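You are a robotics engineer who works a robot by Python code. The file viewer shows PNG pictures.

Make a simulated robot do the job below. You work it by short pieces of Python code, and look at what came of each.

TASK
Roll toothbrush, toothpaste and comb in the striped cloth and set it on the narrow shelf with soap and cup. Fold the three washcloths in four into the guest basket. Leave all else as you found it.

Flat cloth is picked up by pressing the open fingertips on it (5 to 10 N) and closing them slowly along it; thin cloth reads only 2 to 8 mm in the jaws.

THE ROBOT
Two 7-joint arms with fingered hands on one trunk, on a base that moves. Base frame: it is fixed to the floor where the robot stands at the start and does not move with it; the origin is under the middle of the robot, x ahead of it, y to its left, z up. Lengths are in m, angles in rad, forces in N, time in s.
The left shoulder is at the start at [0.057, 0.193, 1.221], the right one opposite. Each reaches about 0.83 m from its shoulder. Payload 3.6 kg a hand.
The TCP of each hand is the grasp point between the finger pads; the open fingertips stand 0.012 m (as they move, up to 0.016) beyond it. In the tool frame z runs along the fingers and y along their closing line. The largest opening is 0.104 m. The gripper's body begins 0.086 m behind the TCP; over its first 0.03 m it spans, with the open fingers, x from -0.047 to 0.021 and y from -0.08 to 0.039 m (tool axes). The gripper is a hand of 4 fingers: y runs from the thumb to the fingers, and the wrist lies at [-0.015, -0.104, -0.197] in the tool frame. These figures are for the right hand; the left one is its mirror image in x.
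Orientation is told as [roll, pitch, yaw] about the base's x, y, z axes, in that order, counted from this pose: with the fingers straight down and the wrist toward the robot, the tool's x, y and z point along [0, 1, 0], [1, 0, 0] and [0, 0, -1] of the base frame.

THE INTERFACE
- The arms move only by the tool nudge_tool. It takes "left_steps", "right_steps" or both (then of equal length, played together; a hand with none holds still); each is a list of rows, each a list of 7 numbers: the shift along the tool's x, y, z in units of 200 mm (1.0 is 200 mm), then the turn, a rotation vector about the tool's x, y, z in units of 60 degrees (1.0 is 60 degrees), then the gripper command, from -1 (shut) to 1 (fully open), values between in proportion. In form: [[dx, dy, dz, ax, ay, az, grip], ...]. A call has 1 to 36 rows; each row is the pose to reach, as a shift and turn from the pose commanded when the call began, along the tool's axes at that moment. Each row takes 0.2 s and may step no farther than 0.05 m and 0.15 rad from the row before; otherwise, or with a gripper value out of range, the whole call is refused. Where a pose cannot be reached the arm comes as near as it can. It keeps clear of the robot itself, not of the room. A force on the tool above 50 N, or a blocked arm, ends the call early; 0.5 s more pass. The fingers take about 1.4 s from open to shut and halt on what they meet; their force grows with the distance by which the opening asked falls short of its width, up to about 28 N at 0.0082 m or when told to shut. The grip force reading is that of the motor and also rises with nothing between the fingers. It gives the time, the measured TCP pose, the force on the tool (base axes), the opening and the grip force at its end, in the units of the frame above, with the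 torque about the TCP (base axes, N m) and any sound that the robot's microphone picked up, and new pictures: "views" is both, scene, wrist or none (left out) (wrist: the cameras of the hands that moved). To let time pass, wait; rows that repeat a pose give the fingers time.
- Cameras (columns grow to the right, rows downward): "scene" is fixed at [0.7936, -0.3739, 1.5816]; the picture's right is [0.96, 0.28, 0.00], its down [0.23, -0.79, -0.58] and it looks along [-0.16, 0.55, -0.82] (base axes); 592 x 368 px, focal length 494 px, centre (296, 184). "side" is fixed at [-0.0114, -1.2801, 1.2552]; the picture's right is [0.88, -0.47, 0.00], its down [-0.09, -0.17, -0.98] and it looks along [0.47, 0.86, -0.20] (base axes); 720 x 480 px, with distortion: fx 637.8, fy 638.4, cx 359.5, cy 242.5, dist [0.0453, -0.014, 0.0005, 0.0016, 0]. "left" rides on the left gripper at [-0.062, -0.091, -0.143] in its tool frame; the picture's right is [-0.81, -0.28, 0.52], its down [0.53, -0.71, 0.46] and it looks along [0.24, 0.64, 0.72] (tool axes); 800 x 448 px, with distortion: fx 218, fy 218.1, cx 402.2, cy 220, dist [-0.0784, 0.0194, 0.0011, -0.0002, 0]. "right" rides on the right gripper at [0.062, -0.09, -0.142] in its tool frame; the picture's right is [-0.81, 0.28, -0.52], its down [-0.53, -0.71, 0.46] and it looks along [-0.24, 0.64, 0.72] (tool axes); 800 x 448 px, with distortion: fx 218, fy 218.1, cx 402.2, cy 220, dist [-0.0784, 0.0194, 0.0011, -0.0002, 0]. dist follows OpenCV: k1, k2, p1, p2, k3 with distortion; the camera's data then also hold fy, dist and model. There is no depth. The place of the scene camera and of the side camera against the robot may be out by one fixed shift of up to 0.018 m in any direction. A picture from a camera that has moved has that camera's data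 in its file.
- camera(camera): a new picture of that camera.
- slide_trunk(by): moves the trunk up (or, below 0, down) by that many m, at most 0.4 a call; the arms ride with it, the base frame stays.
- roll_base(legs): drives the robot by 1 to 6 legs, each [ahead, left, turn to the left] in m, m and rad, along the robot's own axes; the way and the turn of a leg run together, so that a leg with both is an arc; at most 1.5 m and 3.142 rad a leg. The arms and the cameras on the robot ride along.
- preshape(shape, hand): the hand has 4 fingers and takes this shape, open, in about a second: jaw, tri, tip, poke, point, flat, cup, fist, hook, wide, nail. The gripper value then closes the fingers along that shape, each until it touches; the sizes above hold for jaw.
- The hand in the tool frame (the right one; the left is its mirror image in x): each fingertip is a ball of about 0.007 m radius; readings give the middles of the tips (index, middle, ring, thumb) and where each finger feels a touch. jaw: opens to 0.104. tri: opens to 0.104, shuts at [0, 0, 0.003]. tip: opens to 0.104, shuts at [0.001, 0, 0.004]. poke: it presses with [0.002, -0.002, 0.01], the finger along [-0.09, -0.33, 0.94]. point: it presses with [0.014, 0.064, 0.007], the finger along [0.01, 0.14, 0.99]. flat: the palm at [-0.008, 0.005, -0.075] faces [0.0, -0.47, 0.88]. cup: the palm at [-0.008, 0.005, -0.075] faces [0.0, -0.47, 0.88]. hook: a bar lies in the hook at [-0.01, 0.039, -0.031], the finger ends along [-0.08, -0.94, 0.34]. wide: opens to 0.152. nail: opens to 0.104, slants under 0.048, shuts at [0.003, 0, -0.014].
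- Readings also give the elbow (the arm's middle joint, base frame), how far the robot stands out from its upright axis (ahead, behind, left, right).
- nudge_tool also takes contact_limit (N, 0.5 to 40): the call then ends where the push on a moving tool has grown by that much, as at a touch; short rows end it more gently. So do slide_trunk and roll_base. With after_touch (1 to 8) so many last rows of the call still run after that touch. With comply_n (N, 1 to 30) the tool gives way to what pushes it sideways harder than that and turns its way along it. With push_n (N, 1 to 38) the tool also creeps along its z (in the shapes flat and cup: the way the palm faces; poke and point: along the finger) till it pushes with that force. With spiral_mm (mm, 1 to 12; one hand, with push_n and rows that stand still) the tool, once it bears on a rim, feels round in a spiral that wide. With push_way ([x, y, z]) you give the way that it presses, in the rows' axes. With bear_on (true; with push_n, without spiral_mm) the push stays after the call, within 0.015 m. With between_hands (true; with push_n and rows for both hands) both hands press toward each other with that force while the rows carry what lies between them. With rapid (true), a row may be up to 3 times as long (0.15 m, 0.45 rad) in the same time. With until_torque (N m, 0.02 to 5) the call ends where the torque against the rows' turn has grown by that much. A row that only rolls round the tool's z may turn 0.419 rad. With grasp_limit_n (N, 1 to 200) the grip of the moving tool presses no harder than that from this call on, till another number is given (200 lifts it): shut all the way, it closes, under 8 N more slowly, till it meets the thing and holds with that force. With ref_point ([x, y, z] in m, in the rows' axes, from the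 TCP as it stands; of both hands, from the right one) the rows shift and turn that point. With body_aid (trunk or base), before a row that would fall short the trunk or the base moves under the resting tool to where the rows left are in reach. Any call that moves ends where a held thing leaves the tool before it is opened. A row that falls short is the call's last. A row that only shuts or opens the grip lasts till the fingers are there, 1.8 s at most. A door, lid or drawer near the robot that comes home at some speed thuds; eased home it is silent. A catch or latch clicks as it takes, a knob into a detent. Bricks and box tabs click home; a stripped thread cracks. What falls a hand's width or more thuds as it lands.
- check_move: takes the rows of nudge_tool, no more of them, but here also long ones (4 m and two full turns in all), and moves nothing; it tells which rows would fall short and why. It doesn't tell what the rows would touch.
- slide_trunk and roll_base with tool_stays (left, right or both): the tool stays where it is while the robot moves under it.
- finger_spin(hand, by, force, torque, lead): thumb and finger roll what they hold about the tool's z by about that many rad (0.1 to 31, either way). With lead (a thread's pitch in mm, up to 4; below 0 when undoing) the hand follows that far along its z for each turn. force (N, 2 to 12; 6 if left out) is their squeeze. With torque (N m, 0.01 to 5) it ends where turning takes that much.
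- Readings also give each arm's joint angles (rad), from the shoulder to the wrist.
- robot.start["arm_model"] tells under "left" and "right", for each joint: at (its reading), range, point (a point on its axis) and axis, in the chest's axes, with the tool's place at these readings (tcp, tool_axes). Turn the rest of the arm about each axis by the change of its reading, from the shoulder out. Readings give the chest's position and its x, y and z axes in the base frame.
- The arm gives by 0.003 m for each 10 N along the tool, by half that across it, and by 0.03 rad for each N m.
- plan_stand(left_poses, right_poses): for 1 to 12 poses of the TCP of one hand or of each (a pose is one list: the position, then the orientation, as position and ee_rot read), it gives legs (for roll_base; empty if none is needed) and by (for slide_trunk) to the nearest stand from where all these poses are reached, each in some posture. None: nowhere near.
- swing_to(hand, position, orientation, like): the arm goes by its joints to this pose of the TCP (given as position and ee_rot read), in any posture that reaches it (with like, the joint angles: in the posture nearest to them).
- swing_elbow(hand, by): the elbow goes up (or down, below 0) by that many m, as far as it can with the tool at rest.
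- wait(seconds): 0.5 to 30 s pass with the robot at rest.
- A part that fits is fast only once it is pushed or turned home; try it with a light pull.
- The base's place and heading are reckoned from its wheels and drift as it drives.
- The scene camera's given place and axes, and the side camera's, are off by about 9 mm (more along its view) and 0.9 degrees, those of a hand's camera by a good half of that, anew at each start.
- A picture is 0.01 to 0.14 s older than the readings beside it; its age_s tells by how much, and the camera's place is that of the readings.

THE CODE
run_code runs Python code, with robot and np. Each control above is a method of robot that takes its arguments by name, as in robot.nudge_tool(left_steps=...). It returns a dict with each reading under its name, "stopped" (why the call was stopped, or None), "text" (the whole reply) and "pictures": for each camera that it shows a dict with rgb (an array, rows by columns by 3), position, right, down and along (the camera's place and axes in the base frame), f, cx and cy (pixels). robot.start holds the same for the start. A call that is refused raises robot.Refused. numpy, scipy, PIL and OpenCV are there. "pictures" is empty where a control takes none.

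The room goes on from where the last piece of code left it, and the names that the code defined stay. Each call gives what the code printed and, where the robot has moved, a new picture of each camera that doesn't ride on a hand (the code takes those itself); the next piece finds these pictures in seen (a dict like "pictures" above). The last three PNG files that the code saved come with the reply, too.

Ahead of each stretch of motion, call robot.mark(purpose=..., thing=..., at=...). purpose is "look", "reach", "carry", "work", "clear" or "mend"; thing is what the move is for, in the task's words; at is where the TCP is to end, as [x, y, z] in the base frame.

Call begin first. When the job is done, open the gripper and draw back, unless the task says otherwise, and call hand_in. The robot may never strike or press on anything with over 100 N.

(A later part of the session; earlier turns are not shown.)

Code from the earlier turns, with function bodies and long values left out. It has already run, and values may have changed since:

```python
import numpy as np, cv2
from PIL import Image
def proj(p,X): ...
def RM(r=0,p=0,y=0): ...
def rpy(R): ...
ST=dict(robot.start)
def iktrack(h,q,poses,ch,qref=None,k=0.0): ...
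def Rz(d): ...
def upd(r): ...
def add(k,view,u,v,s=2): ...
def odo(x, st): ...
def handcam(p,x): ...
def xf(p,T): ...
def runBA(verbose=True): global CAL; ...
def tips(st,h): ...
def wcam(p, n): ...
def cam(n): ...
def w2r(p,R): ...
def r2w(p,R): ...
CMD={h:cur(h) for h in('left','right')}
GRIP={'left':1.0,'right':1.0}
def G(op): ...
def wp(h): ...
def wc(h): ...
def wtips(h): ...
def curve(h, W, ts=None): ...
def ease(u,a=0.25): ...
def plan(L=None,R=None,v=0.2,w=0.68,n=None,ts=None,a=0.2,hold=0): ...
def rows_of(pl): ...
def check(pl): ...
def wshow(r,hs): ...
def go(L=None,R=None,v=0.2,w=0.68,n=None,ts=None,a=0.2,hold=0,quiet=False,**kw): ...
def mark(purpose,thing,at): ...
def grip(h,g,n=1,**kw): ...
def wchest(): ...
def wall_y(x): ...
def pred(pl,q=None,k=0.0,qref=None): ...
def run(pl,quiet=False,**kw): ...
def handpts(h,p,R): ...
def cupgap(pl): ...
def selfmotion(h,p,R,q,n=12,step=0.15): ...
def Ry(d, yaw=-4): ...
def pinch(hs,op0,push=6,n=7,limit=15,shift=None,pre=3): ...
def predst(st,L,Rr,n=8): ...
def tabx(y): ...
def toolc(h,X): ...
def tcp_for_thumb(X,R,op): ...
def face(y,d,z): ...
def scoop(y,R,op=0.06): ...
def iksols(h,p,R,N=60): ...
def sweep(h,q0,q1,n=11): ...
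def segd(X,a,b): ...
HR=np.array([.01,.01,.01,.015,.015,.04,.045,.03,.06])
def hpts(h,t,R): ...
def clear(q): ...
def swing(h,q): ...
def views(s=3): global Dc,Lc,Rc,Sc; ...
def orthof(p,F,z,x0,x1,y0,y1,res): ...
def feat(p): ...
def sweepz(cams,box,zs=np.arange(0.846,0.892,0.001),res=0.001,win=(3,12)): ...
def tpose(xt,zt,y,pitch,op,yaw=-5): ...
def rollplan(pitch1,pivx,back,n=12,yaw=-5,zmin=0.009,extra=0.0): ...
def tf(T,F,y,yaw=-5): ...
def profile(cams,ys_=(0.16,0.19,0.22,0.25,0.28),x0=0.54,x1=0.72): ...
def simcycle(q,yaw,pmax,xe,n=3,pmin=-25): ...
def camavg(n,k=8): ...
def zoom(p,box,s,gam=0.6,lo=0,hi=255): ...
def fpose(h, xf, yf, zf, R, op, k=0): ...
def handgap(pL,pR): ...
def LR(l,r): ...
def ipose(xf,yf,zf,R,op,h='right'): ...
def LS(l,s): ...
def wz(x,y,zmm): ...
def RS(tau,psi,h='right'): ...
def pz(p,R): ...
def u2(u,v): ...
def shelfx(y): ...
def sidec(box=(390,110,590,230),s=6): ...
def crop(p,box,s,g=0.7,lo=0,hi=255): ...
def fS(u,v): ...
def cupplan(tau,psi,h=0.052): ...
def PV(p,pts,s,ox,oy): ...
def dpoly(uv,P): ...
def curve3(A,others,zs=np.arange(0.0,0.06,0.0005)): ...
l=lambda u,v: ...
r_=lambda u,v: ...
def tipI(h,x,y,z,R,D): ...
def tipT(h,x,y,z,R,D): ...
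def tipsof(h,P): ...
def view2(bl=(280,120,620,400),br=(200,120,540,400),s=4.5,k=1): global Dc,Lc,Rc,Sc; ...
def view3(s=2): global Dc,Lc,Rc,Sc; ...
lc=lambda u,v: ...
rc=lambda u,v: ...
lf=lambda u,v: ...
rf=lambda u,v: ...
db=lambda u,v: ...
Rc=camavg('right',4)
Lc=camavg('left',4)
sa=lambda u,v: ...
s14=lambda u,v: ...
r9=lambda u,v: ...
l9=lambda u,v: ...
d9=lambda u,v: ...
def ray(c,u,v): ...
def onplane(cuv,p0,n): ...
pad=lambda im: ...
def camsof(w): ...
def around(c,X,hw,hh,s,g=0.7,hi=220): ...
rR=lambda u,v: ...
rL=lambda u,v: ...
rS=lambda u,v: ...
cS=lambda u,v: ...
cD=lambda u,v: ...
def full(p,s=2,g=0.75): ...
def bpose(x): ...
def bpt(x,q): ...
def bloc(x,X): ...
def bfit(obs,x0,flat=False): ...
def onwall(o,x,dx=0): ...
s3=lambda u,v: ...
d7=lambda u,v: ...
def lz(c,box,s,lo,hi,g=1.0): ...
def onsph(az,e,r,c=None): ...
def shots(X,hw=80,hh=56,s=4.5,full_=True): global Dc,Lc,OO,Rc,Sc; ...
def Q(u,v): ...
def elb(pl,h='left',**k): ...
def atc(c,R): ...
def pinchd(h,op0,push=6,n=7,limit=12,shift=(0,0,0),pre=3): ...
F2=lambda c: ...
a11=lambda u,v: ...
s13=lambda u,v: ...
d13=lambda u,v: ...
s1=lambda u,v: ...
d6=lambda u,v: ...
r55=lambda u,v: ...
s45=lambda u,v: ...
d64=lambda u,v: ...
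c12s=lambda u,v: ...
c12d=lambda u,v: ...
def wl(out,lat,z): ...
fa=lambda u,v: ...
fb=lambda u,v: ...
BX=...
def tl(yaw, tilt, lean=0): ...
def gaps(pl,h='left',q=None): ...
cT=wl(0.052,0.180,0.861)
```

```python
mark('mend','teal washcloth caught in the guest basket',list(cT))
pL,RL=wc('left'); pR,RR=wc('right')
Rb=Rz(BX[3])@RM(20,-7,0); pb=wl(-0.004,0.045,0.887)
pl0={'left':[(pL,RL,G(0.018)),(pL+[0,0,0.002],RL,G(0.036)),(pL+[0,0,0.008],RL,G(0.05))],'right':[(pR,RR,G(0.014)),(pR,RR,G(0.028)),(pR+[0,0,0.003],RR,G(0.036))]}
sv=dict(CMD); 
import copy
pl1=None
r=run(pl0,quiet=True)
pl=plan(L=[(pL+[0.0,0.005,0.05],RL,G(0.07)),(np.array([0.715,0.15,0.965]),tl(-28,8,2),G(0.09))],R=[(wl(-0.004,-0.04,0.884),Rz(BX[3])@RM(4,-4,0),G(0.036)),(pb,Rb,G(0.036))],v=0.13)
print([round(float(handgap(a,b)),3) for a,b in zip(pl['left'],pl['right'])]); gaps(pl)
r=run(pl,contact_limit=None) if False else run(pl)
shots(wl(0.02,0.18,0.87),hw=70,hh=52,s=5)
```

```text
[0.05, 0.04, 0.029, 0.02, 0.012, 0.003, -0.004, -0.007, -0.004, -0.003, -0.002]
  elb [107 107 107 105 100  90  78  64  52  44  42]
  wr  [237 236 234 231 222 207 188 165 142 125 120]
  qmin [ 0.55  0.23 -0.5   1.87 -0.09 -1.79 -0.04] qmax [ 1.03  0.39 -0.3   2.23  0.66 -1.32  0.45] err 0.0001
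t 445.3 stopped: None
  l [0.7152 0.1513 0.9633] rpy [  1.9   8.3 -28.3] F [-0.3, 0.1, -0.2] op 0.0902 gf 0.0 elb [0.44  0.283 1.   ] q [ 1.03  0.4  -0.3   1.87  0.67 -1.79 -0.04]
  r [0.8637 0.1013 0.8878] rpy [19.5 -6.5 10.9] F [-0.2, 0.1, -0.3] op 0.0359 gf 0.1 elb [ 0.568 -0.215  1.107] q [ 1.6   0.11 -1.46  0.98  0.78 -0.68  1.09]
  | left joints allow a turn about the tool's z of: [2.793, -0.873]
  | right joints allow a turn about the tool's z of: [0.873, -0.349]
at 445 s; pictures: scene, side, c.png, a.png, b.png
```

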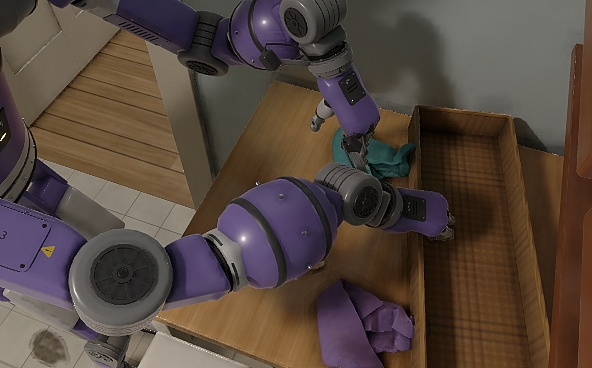

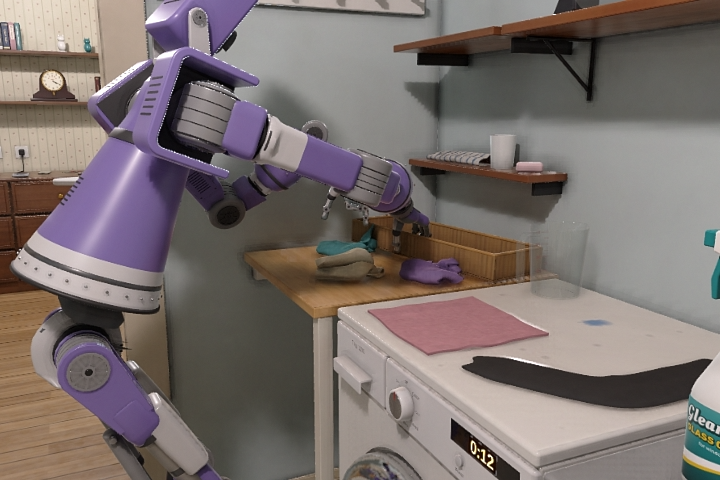

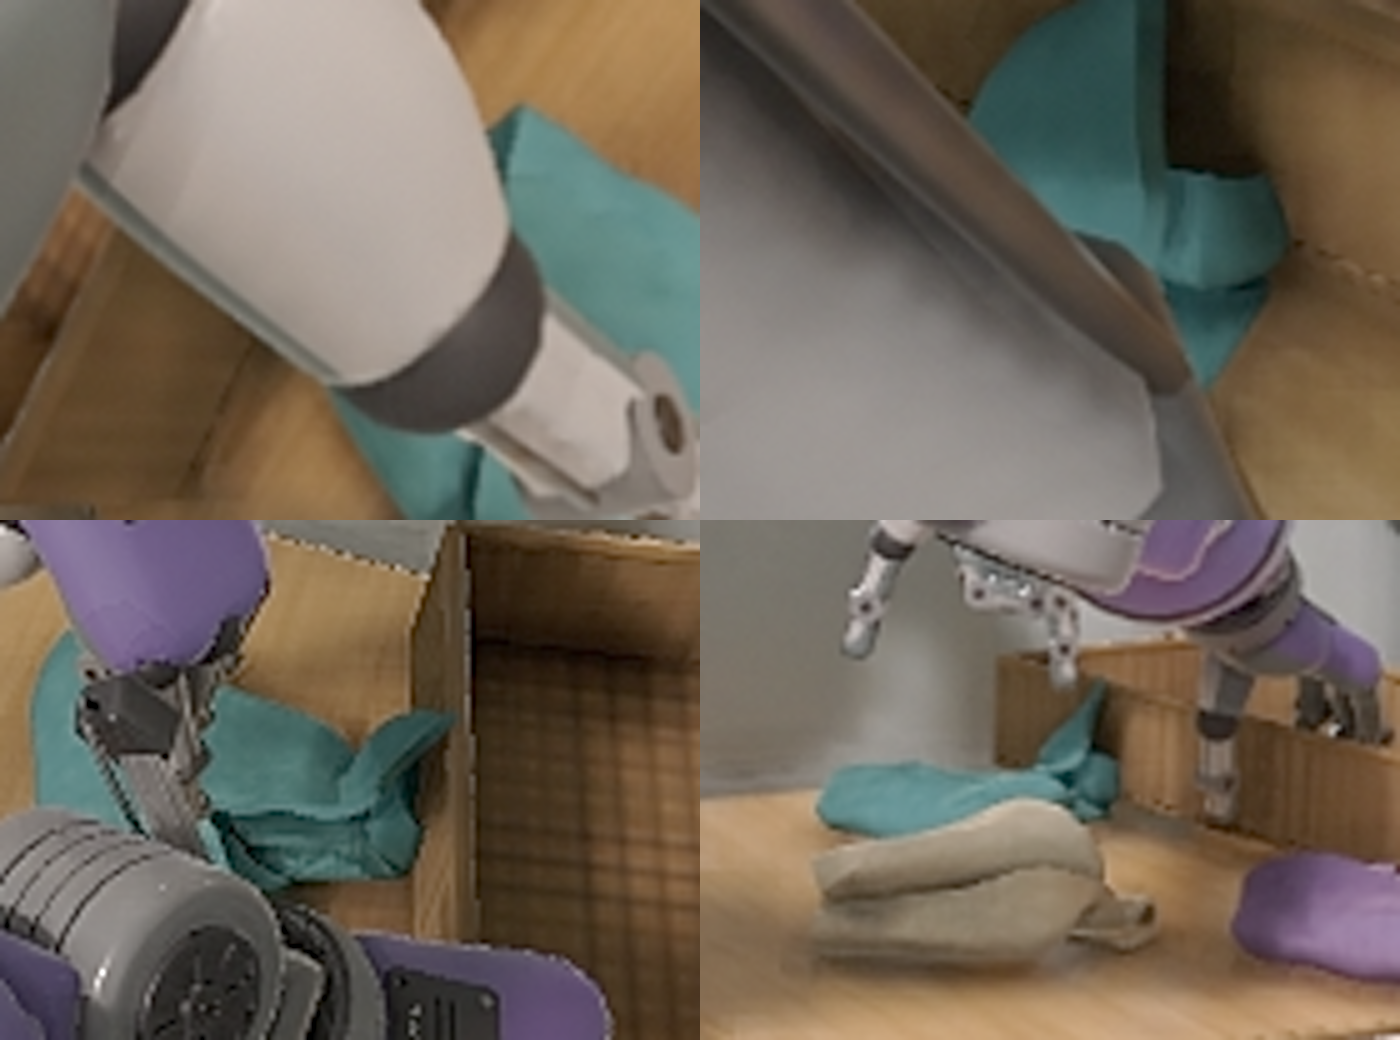

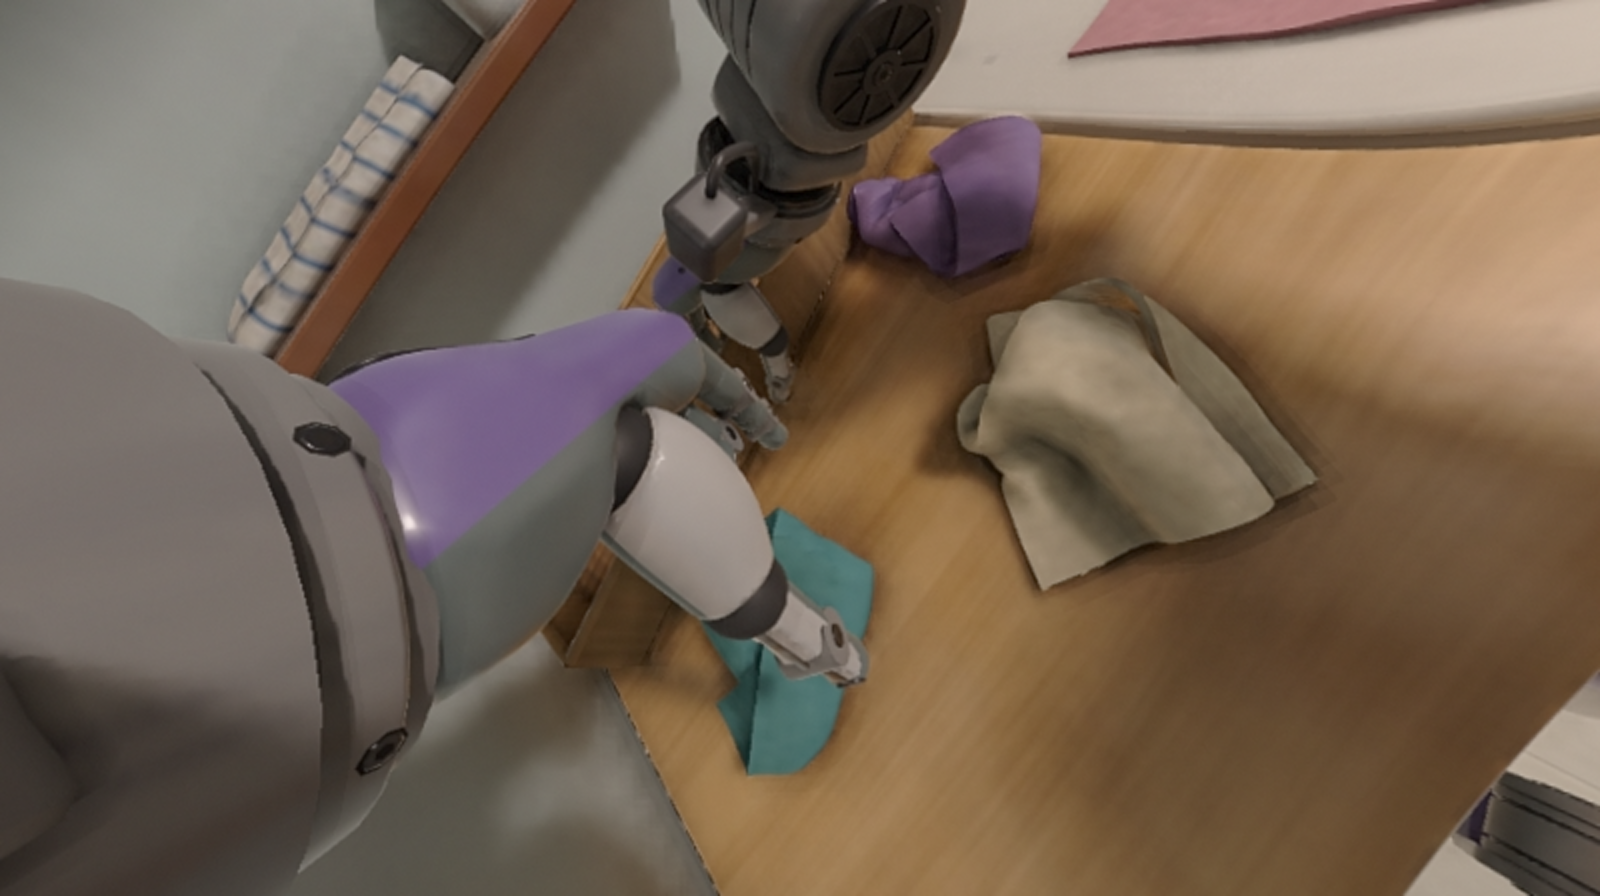

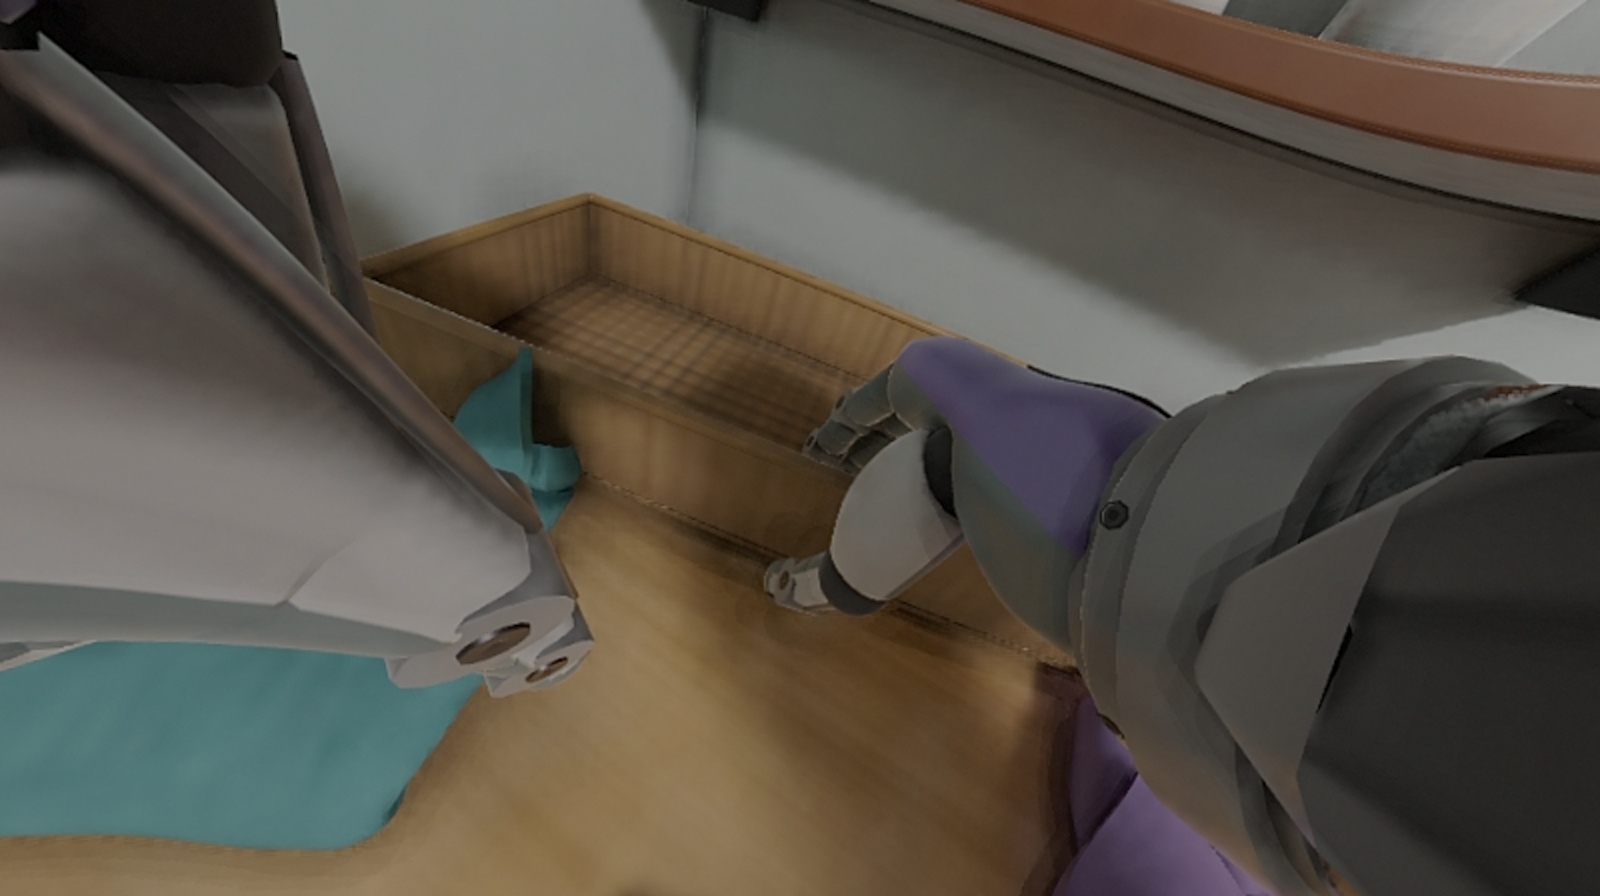

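```python
Rg=tl(-56,17,3); cT=wl(0.054,0.182,0.863); pg=atc(cT,Rg)
pL,RL=wc('left')
pl=plan(L=[(pL+[0.012,0.035,0.0],tl(-36,11,2),G(0.09)),(pg+[0,0,0.075],Rg,1)],v=0.12)
hg=[round(float(handgap(a,wp('right'))),3) for a in pl['left']]; print(hg); gaps(pl)
if hg[1]>=hg[0] and hg[-1]>0.02:
    r=run(pl)
    r=upd(robot.preshape(shape='tri',hand='left')); GRIP['left']=1.0
    print(np.round(wtips('left'),3)); print([bloc(BX,t).round(3) for t in wtips('left')])
    shots(wl(0.04,0.18,0.87),hw=70,hh=52,s=5)
```

```text
[0.007, 0.022, 0.033, 0.043, 0.052, 0.056]
  elb [34 24 19 18 22 25]
  wr  [107  84  66  53  44  42]
  qmin [ 1.04  0.41 -0.42  1.24  0.7  -1.78 -0.76] qmax [ 1.32  0.46 -0.29  1.83  0.87 -1.71 -0.09] err 0.0000
t 447.0 stopped: None
  l [0.7801 0.2236 0.9414] rpy [  2.9  17.3 -55.9] F [-0.2, 0.6, 0.8] op 0.0933 gf 0.1 elb [0.49  0.291 1.065] q [ 1.31  0.43 -0.42  1.25  0.87 -1.71 -0.75]
  | left joints allow a turn about the tool's z of: [0.698, -1.92]
[[0.804 0.175 0.921]
 [0.817 0.187 0.921]
 [0.804 0.227 0.998]
 [0.747 0.271 0.957]]
[array([-0.042,  0.129,  0.054]), array([-0.027,  0.138,  0.055]), array([-0.035,  0.183,  0.13 ]), array([-0.081,  0.235,  0.084])]
at 448 s; pictures: scene, side, c.png, a.png, b.png
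```

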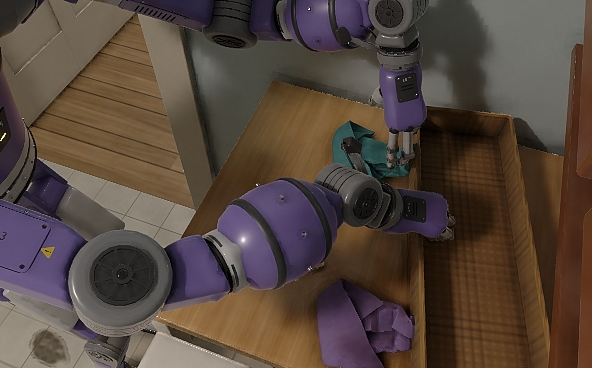

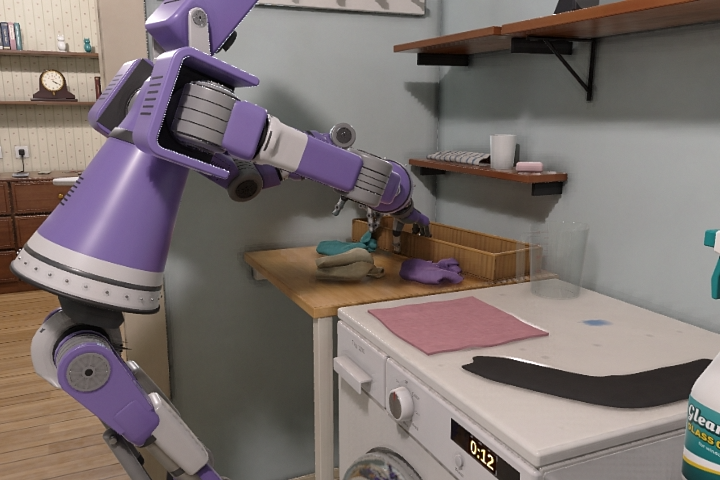

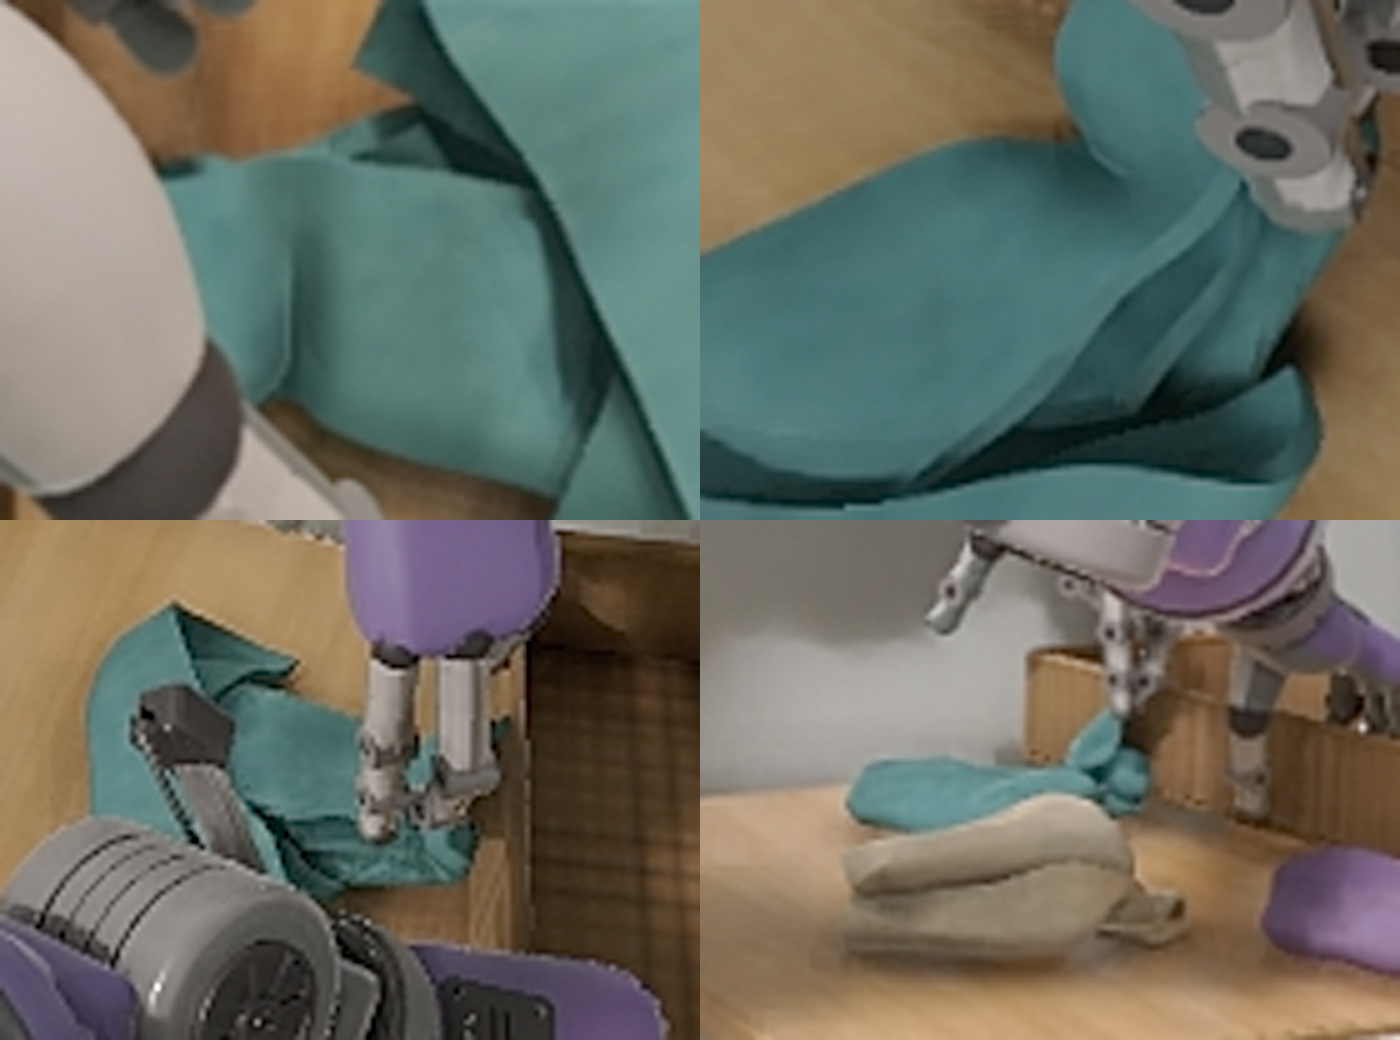

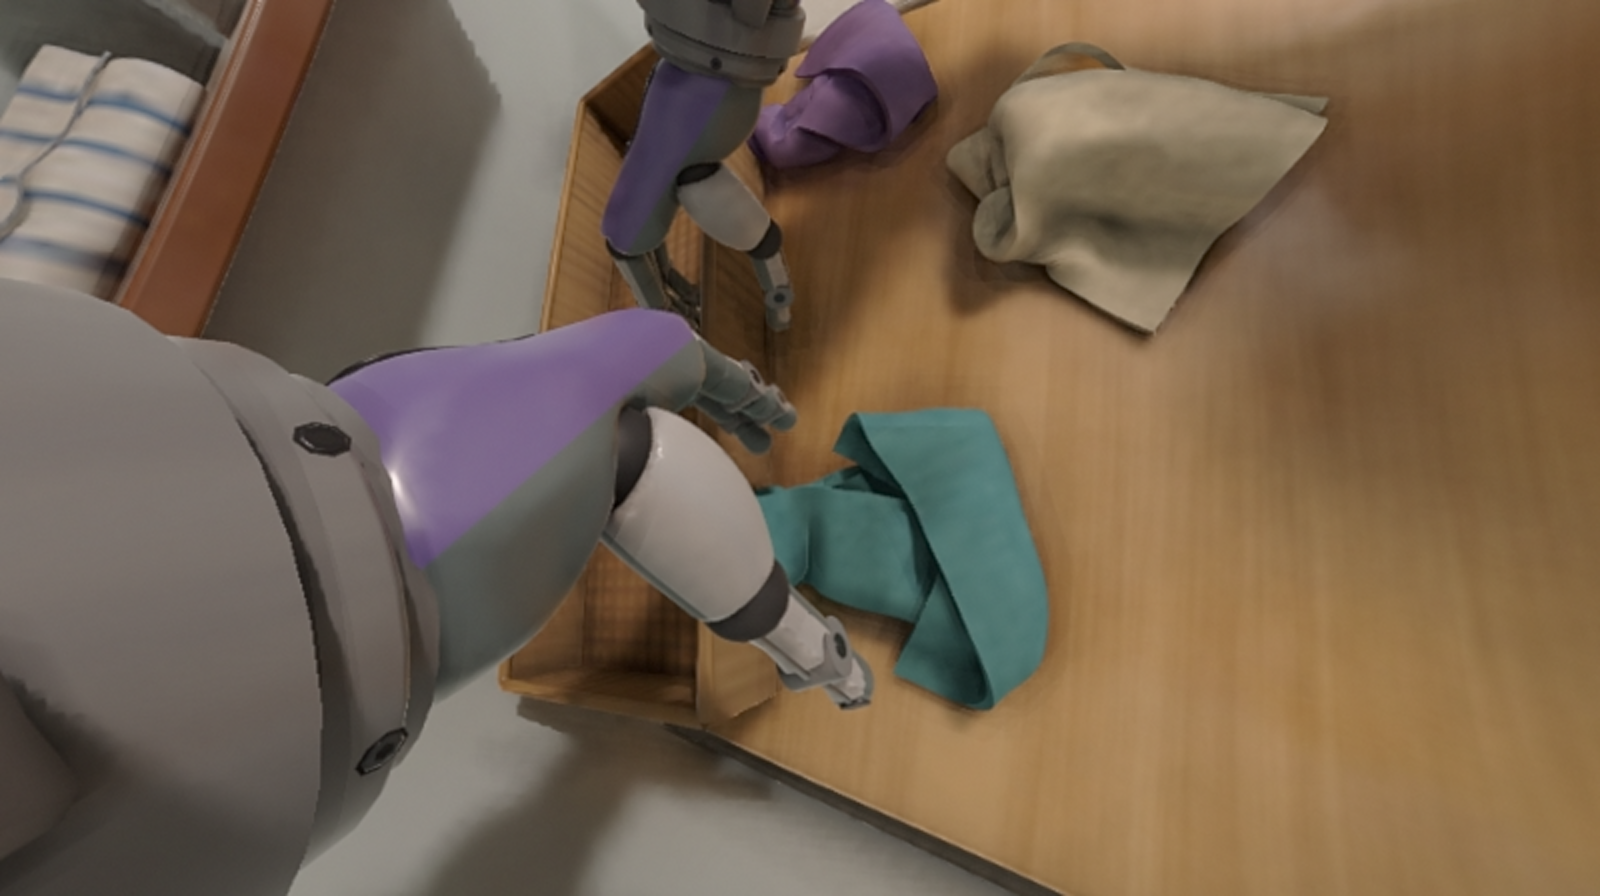

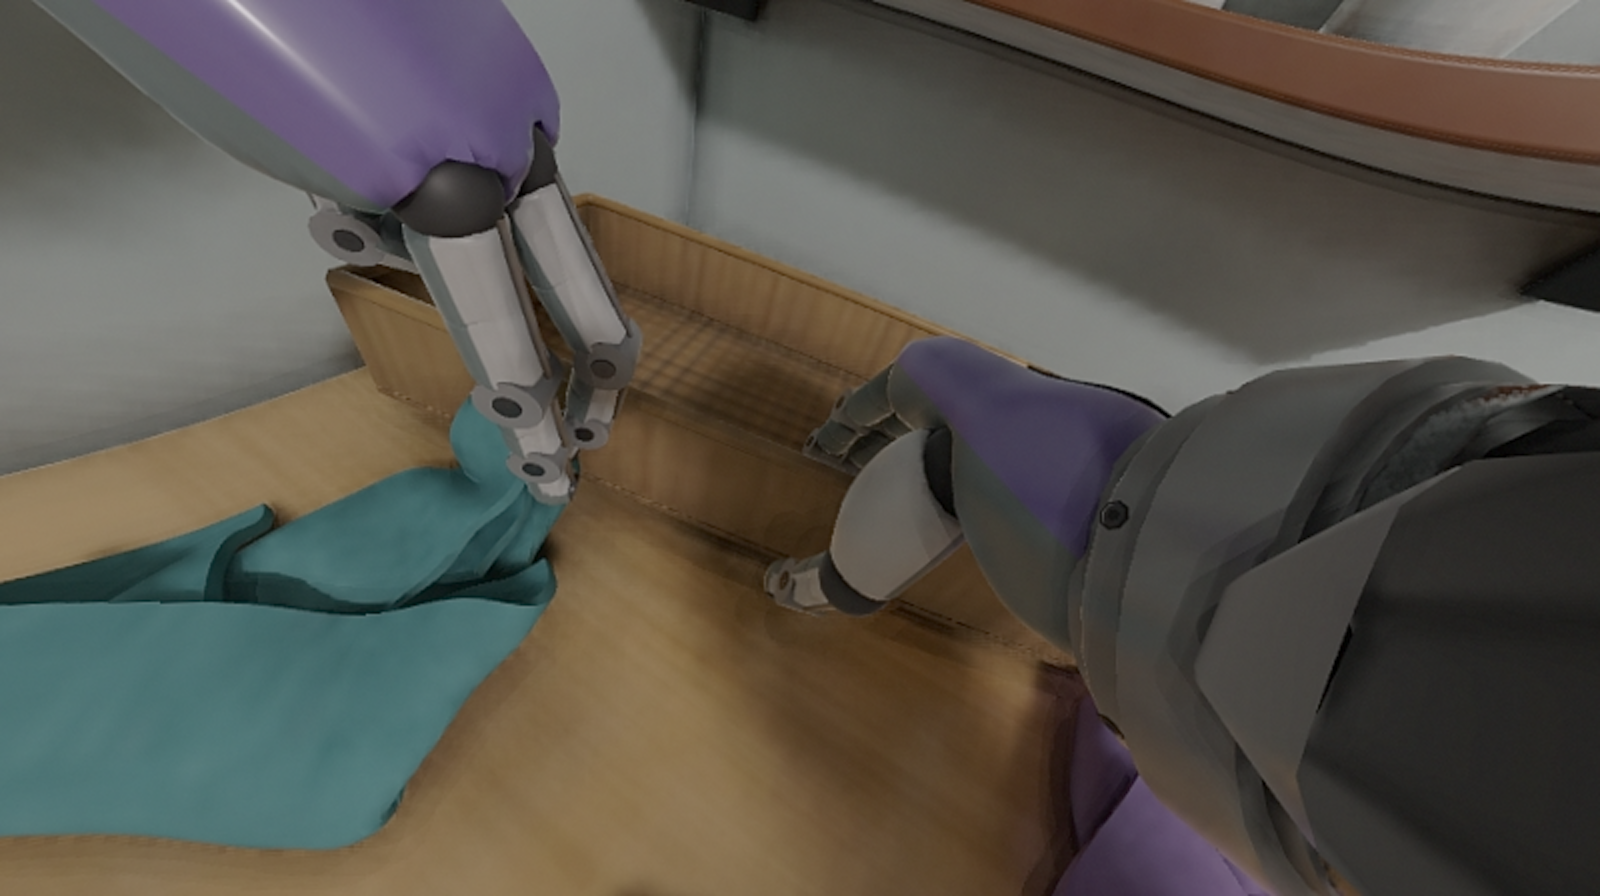

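```python
Rg=tl(-58,9,9); cT=wl(0.050,0.183,0.8655); pg=atc(cT,Rg)
pl=plan(L=[(pg+[0,0,0.035],Rg,1),(pg,Rg,1)],v=0.1); gaps(pl); print([round(float(handgap(a,wp('right'))),3) for a in pl['left']])
pL,RL=wp('left'); T=(np.array(wtips('left'))-pL)@RL; print(T.round(3))
Tn=pg+T@Rg.T; print(Tn.round(3)); print([bloc(BX,t).round(3) for t in Tn])
im=full(Lc,2,0.8).copy(); im2=full(Rc,2,0.7).copy()
for t in Tn[[0,1,3]]:
    for c,i in((Lc,im),(Rc,im2)):
        u=proj(c,np.array([t]))[0]*2+.5; cv2.circle(i,(int(u[0]),int(u[1])),9,(255,0,0),2)
Image.fromarray(np.hstack([im[350:750,650:1100],im2[350:750,150:700]])).resize((1500,600)).save('a.png')
```

```text
elb [22 16 16 19 20]
  wr  [38 29 27 27 27]
  qmin [ 1.11  0.45 -0.39  1.29  0.89 -1.66 -0.92] qmax [ 1.27  0.48 -0.35  1.35  0.91 -1.44 -0.79] err 0.0001
[0.056, 0.062, 0.068, 0.064, 0.062]
[[-0.008  0.057  0.003]
 [ 0.009  0.055  0.005]
 [ 0.025 -0.006 -0.056]
 [-0.001 -0.059  0.002]]
[[0.806 0.176 0.856]
 [0.82  0.187 0.857]
 [0.798 0.234 0.929]
 [0.751 0.277 0.876]]
[array([-0.037,  0.127, -0.011]), array([-0.021,  0.135, -0.009]), array([-0.037,  0.188,  0.06 ]), array([-0.073,  0.237,  0.003])]
at 448 s; pictures: a.png
```

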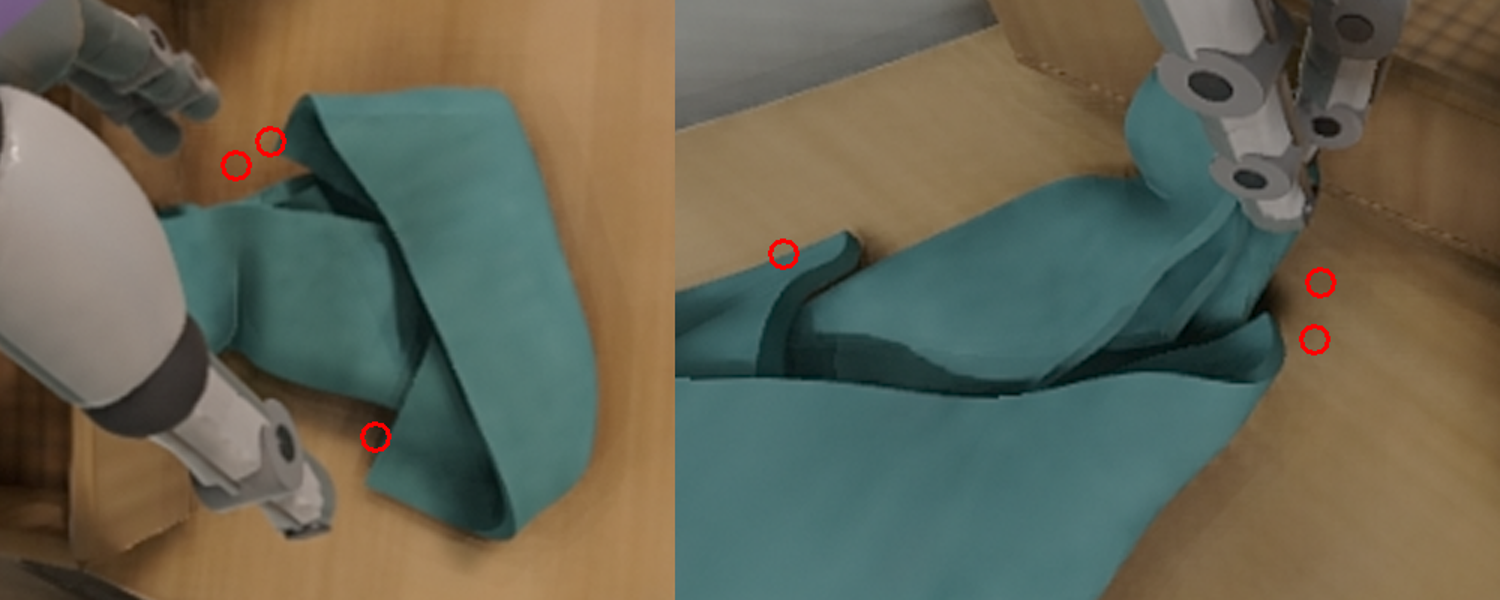

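```python
cT=wl(0.048,0.186,0.8675); pg=atc(cT,Rg)
pR,RR=wc('right')
pl=plan(L=[(pg+[0,0,0.035],Rg,1),(pg,Rg,1)],R=[(pR+[0,0,-0.002],RR,G(0.012)),(pR+[0,0,-0.004],RR,-1)],v=0.08)
r=run(pl,grasp_limit_n=200)
n=8
pl={'left':[(pg+[0,0,-0.0075*min(1,s*1.15)],Rg,G(0.104*(1-s)) if s<1 else -1) for s in np.arange(1,n+1)/n]}
pl['left']+= [pl['left'][-1]]
if np.linalg.norm(ST['left_ft_force'])<6: r=run(pl,grasp_limit_n=200)
print(np.round(wtips('left'),3))
shots(wl(0.04,0.18,0.87),hw=70,hh=52,s=5)
```

```text
t 450.0 stopped: None
  l [0.7835 0.2322 0.872 ] rpy [  8.7   9.1 -58. ] F [-0.4, 0.2, -0.2] op 0.0986 gf 0.0 elb [0.45  0.302 1.023] q [ 1.11  0.47 -0.35  1.29  0.91 -1.45 -0.93]
  r [0.8614 0.1016 0.8834] rpy [19.4 -6.5 11. ] F [0.8, -0.1, 3.1] op 0.0002 gf 17.5 elb [ 0.567 -0.214  1.106] q [ 1.59  0.1  -1.46  0.98  0.77 -0.67  1.09]
  | right_touch: [[0.0065, -0.0004, 0.0039], [-0.0106, -0.0002, 0.0046], [-0.0293, 0.0013, 0.0047], [-0.001, -0.0046, 0.0042]]
  | left joints allow a turn about the tool's z of: [0.873, -1.92]
  | right joints allow a turn about the tool's z of: [0.873, -0.349]
t 452.6 stopped: None
  l [0.7844 0.2293 0.8656] rpy [  8.9   8.8 -58. ] F [2.2, -1.9, 5.3] op 0.0101 gf 0.1 elb [0.449 0.301 1.021] q [ 1.11  0.46 -0.36  1.28  0.9  -1.43 -0.93]
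  | left_mean force: [1.38, -2.2, 5.24]
  | left_touch: [[-0.0128, 0.0099, 0.0121], -, -, -]
  | right_mean force: [-0.61, 0.6, 0.84]
  | right_touch: [[0.0073, 0.001, 0.003], [-0.0127, -0.0015, 0.0034], [-0.0281, -0.0013, 0.0013], [-0.0006, -0.0061, 0.0028]]
  | left joints allow a turn about the tool's z of: [0.873, -1.92]
[[0.782 0.218 0.858]
 [0.797 0.227 0.861]
 [0.799 0.235 0.925]
 [0.773 0.25  0.865]]
at 453 s; pictures: scene, side, c.png, a.png, b.png
```

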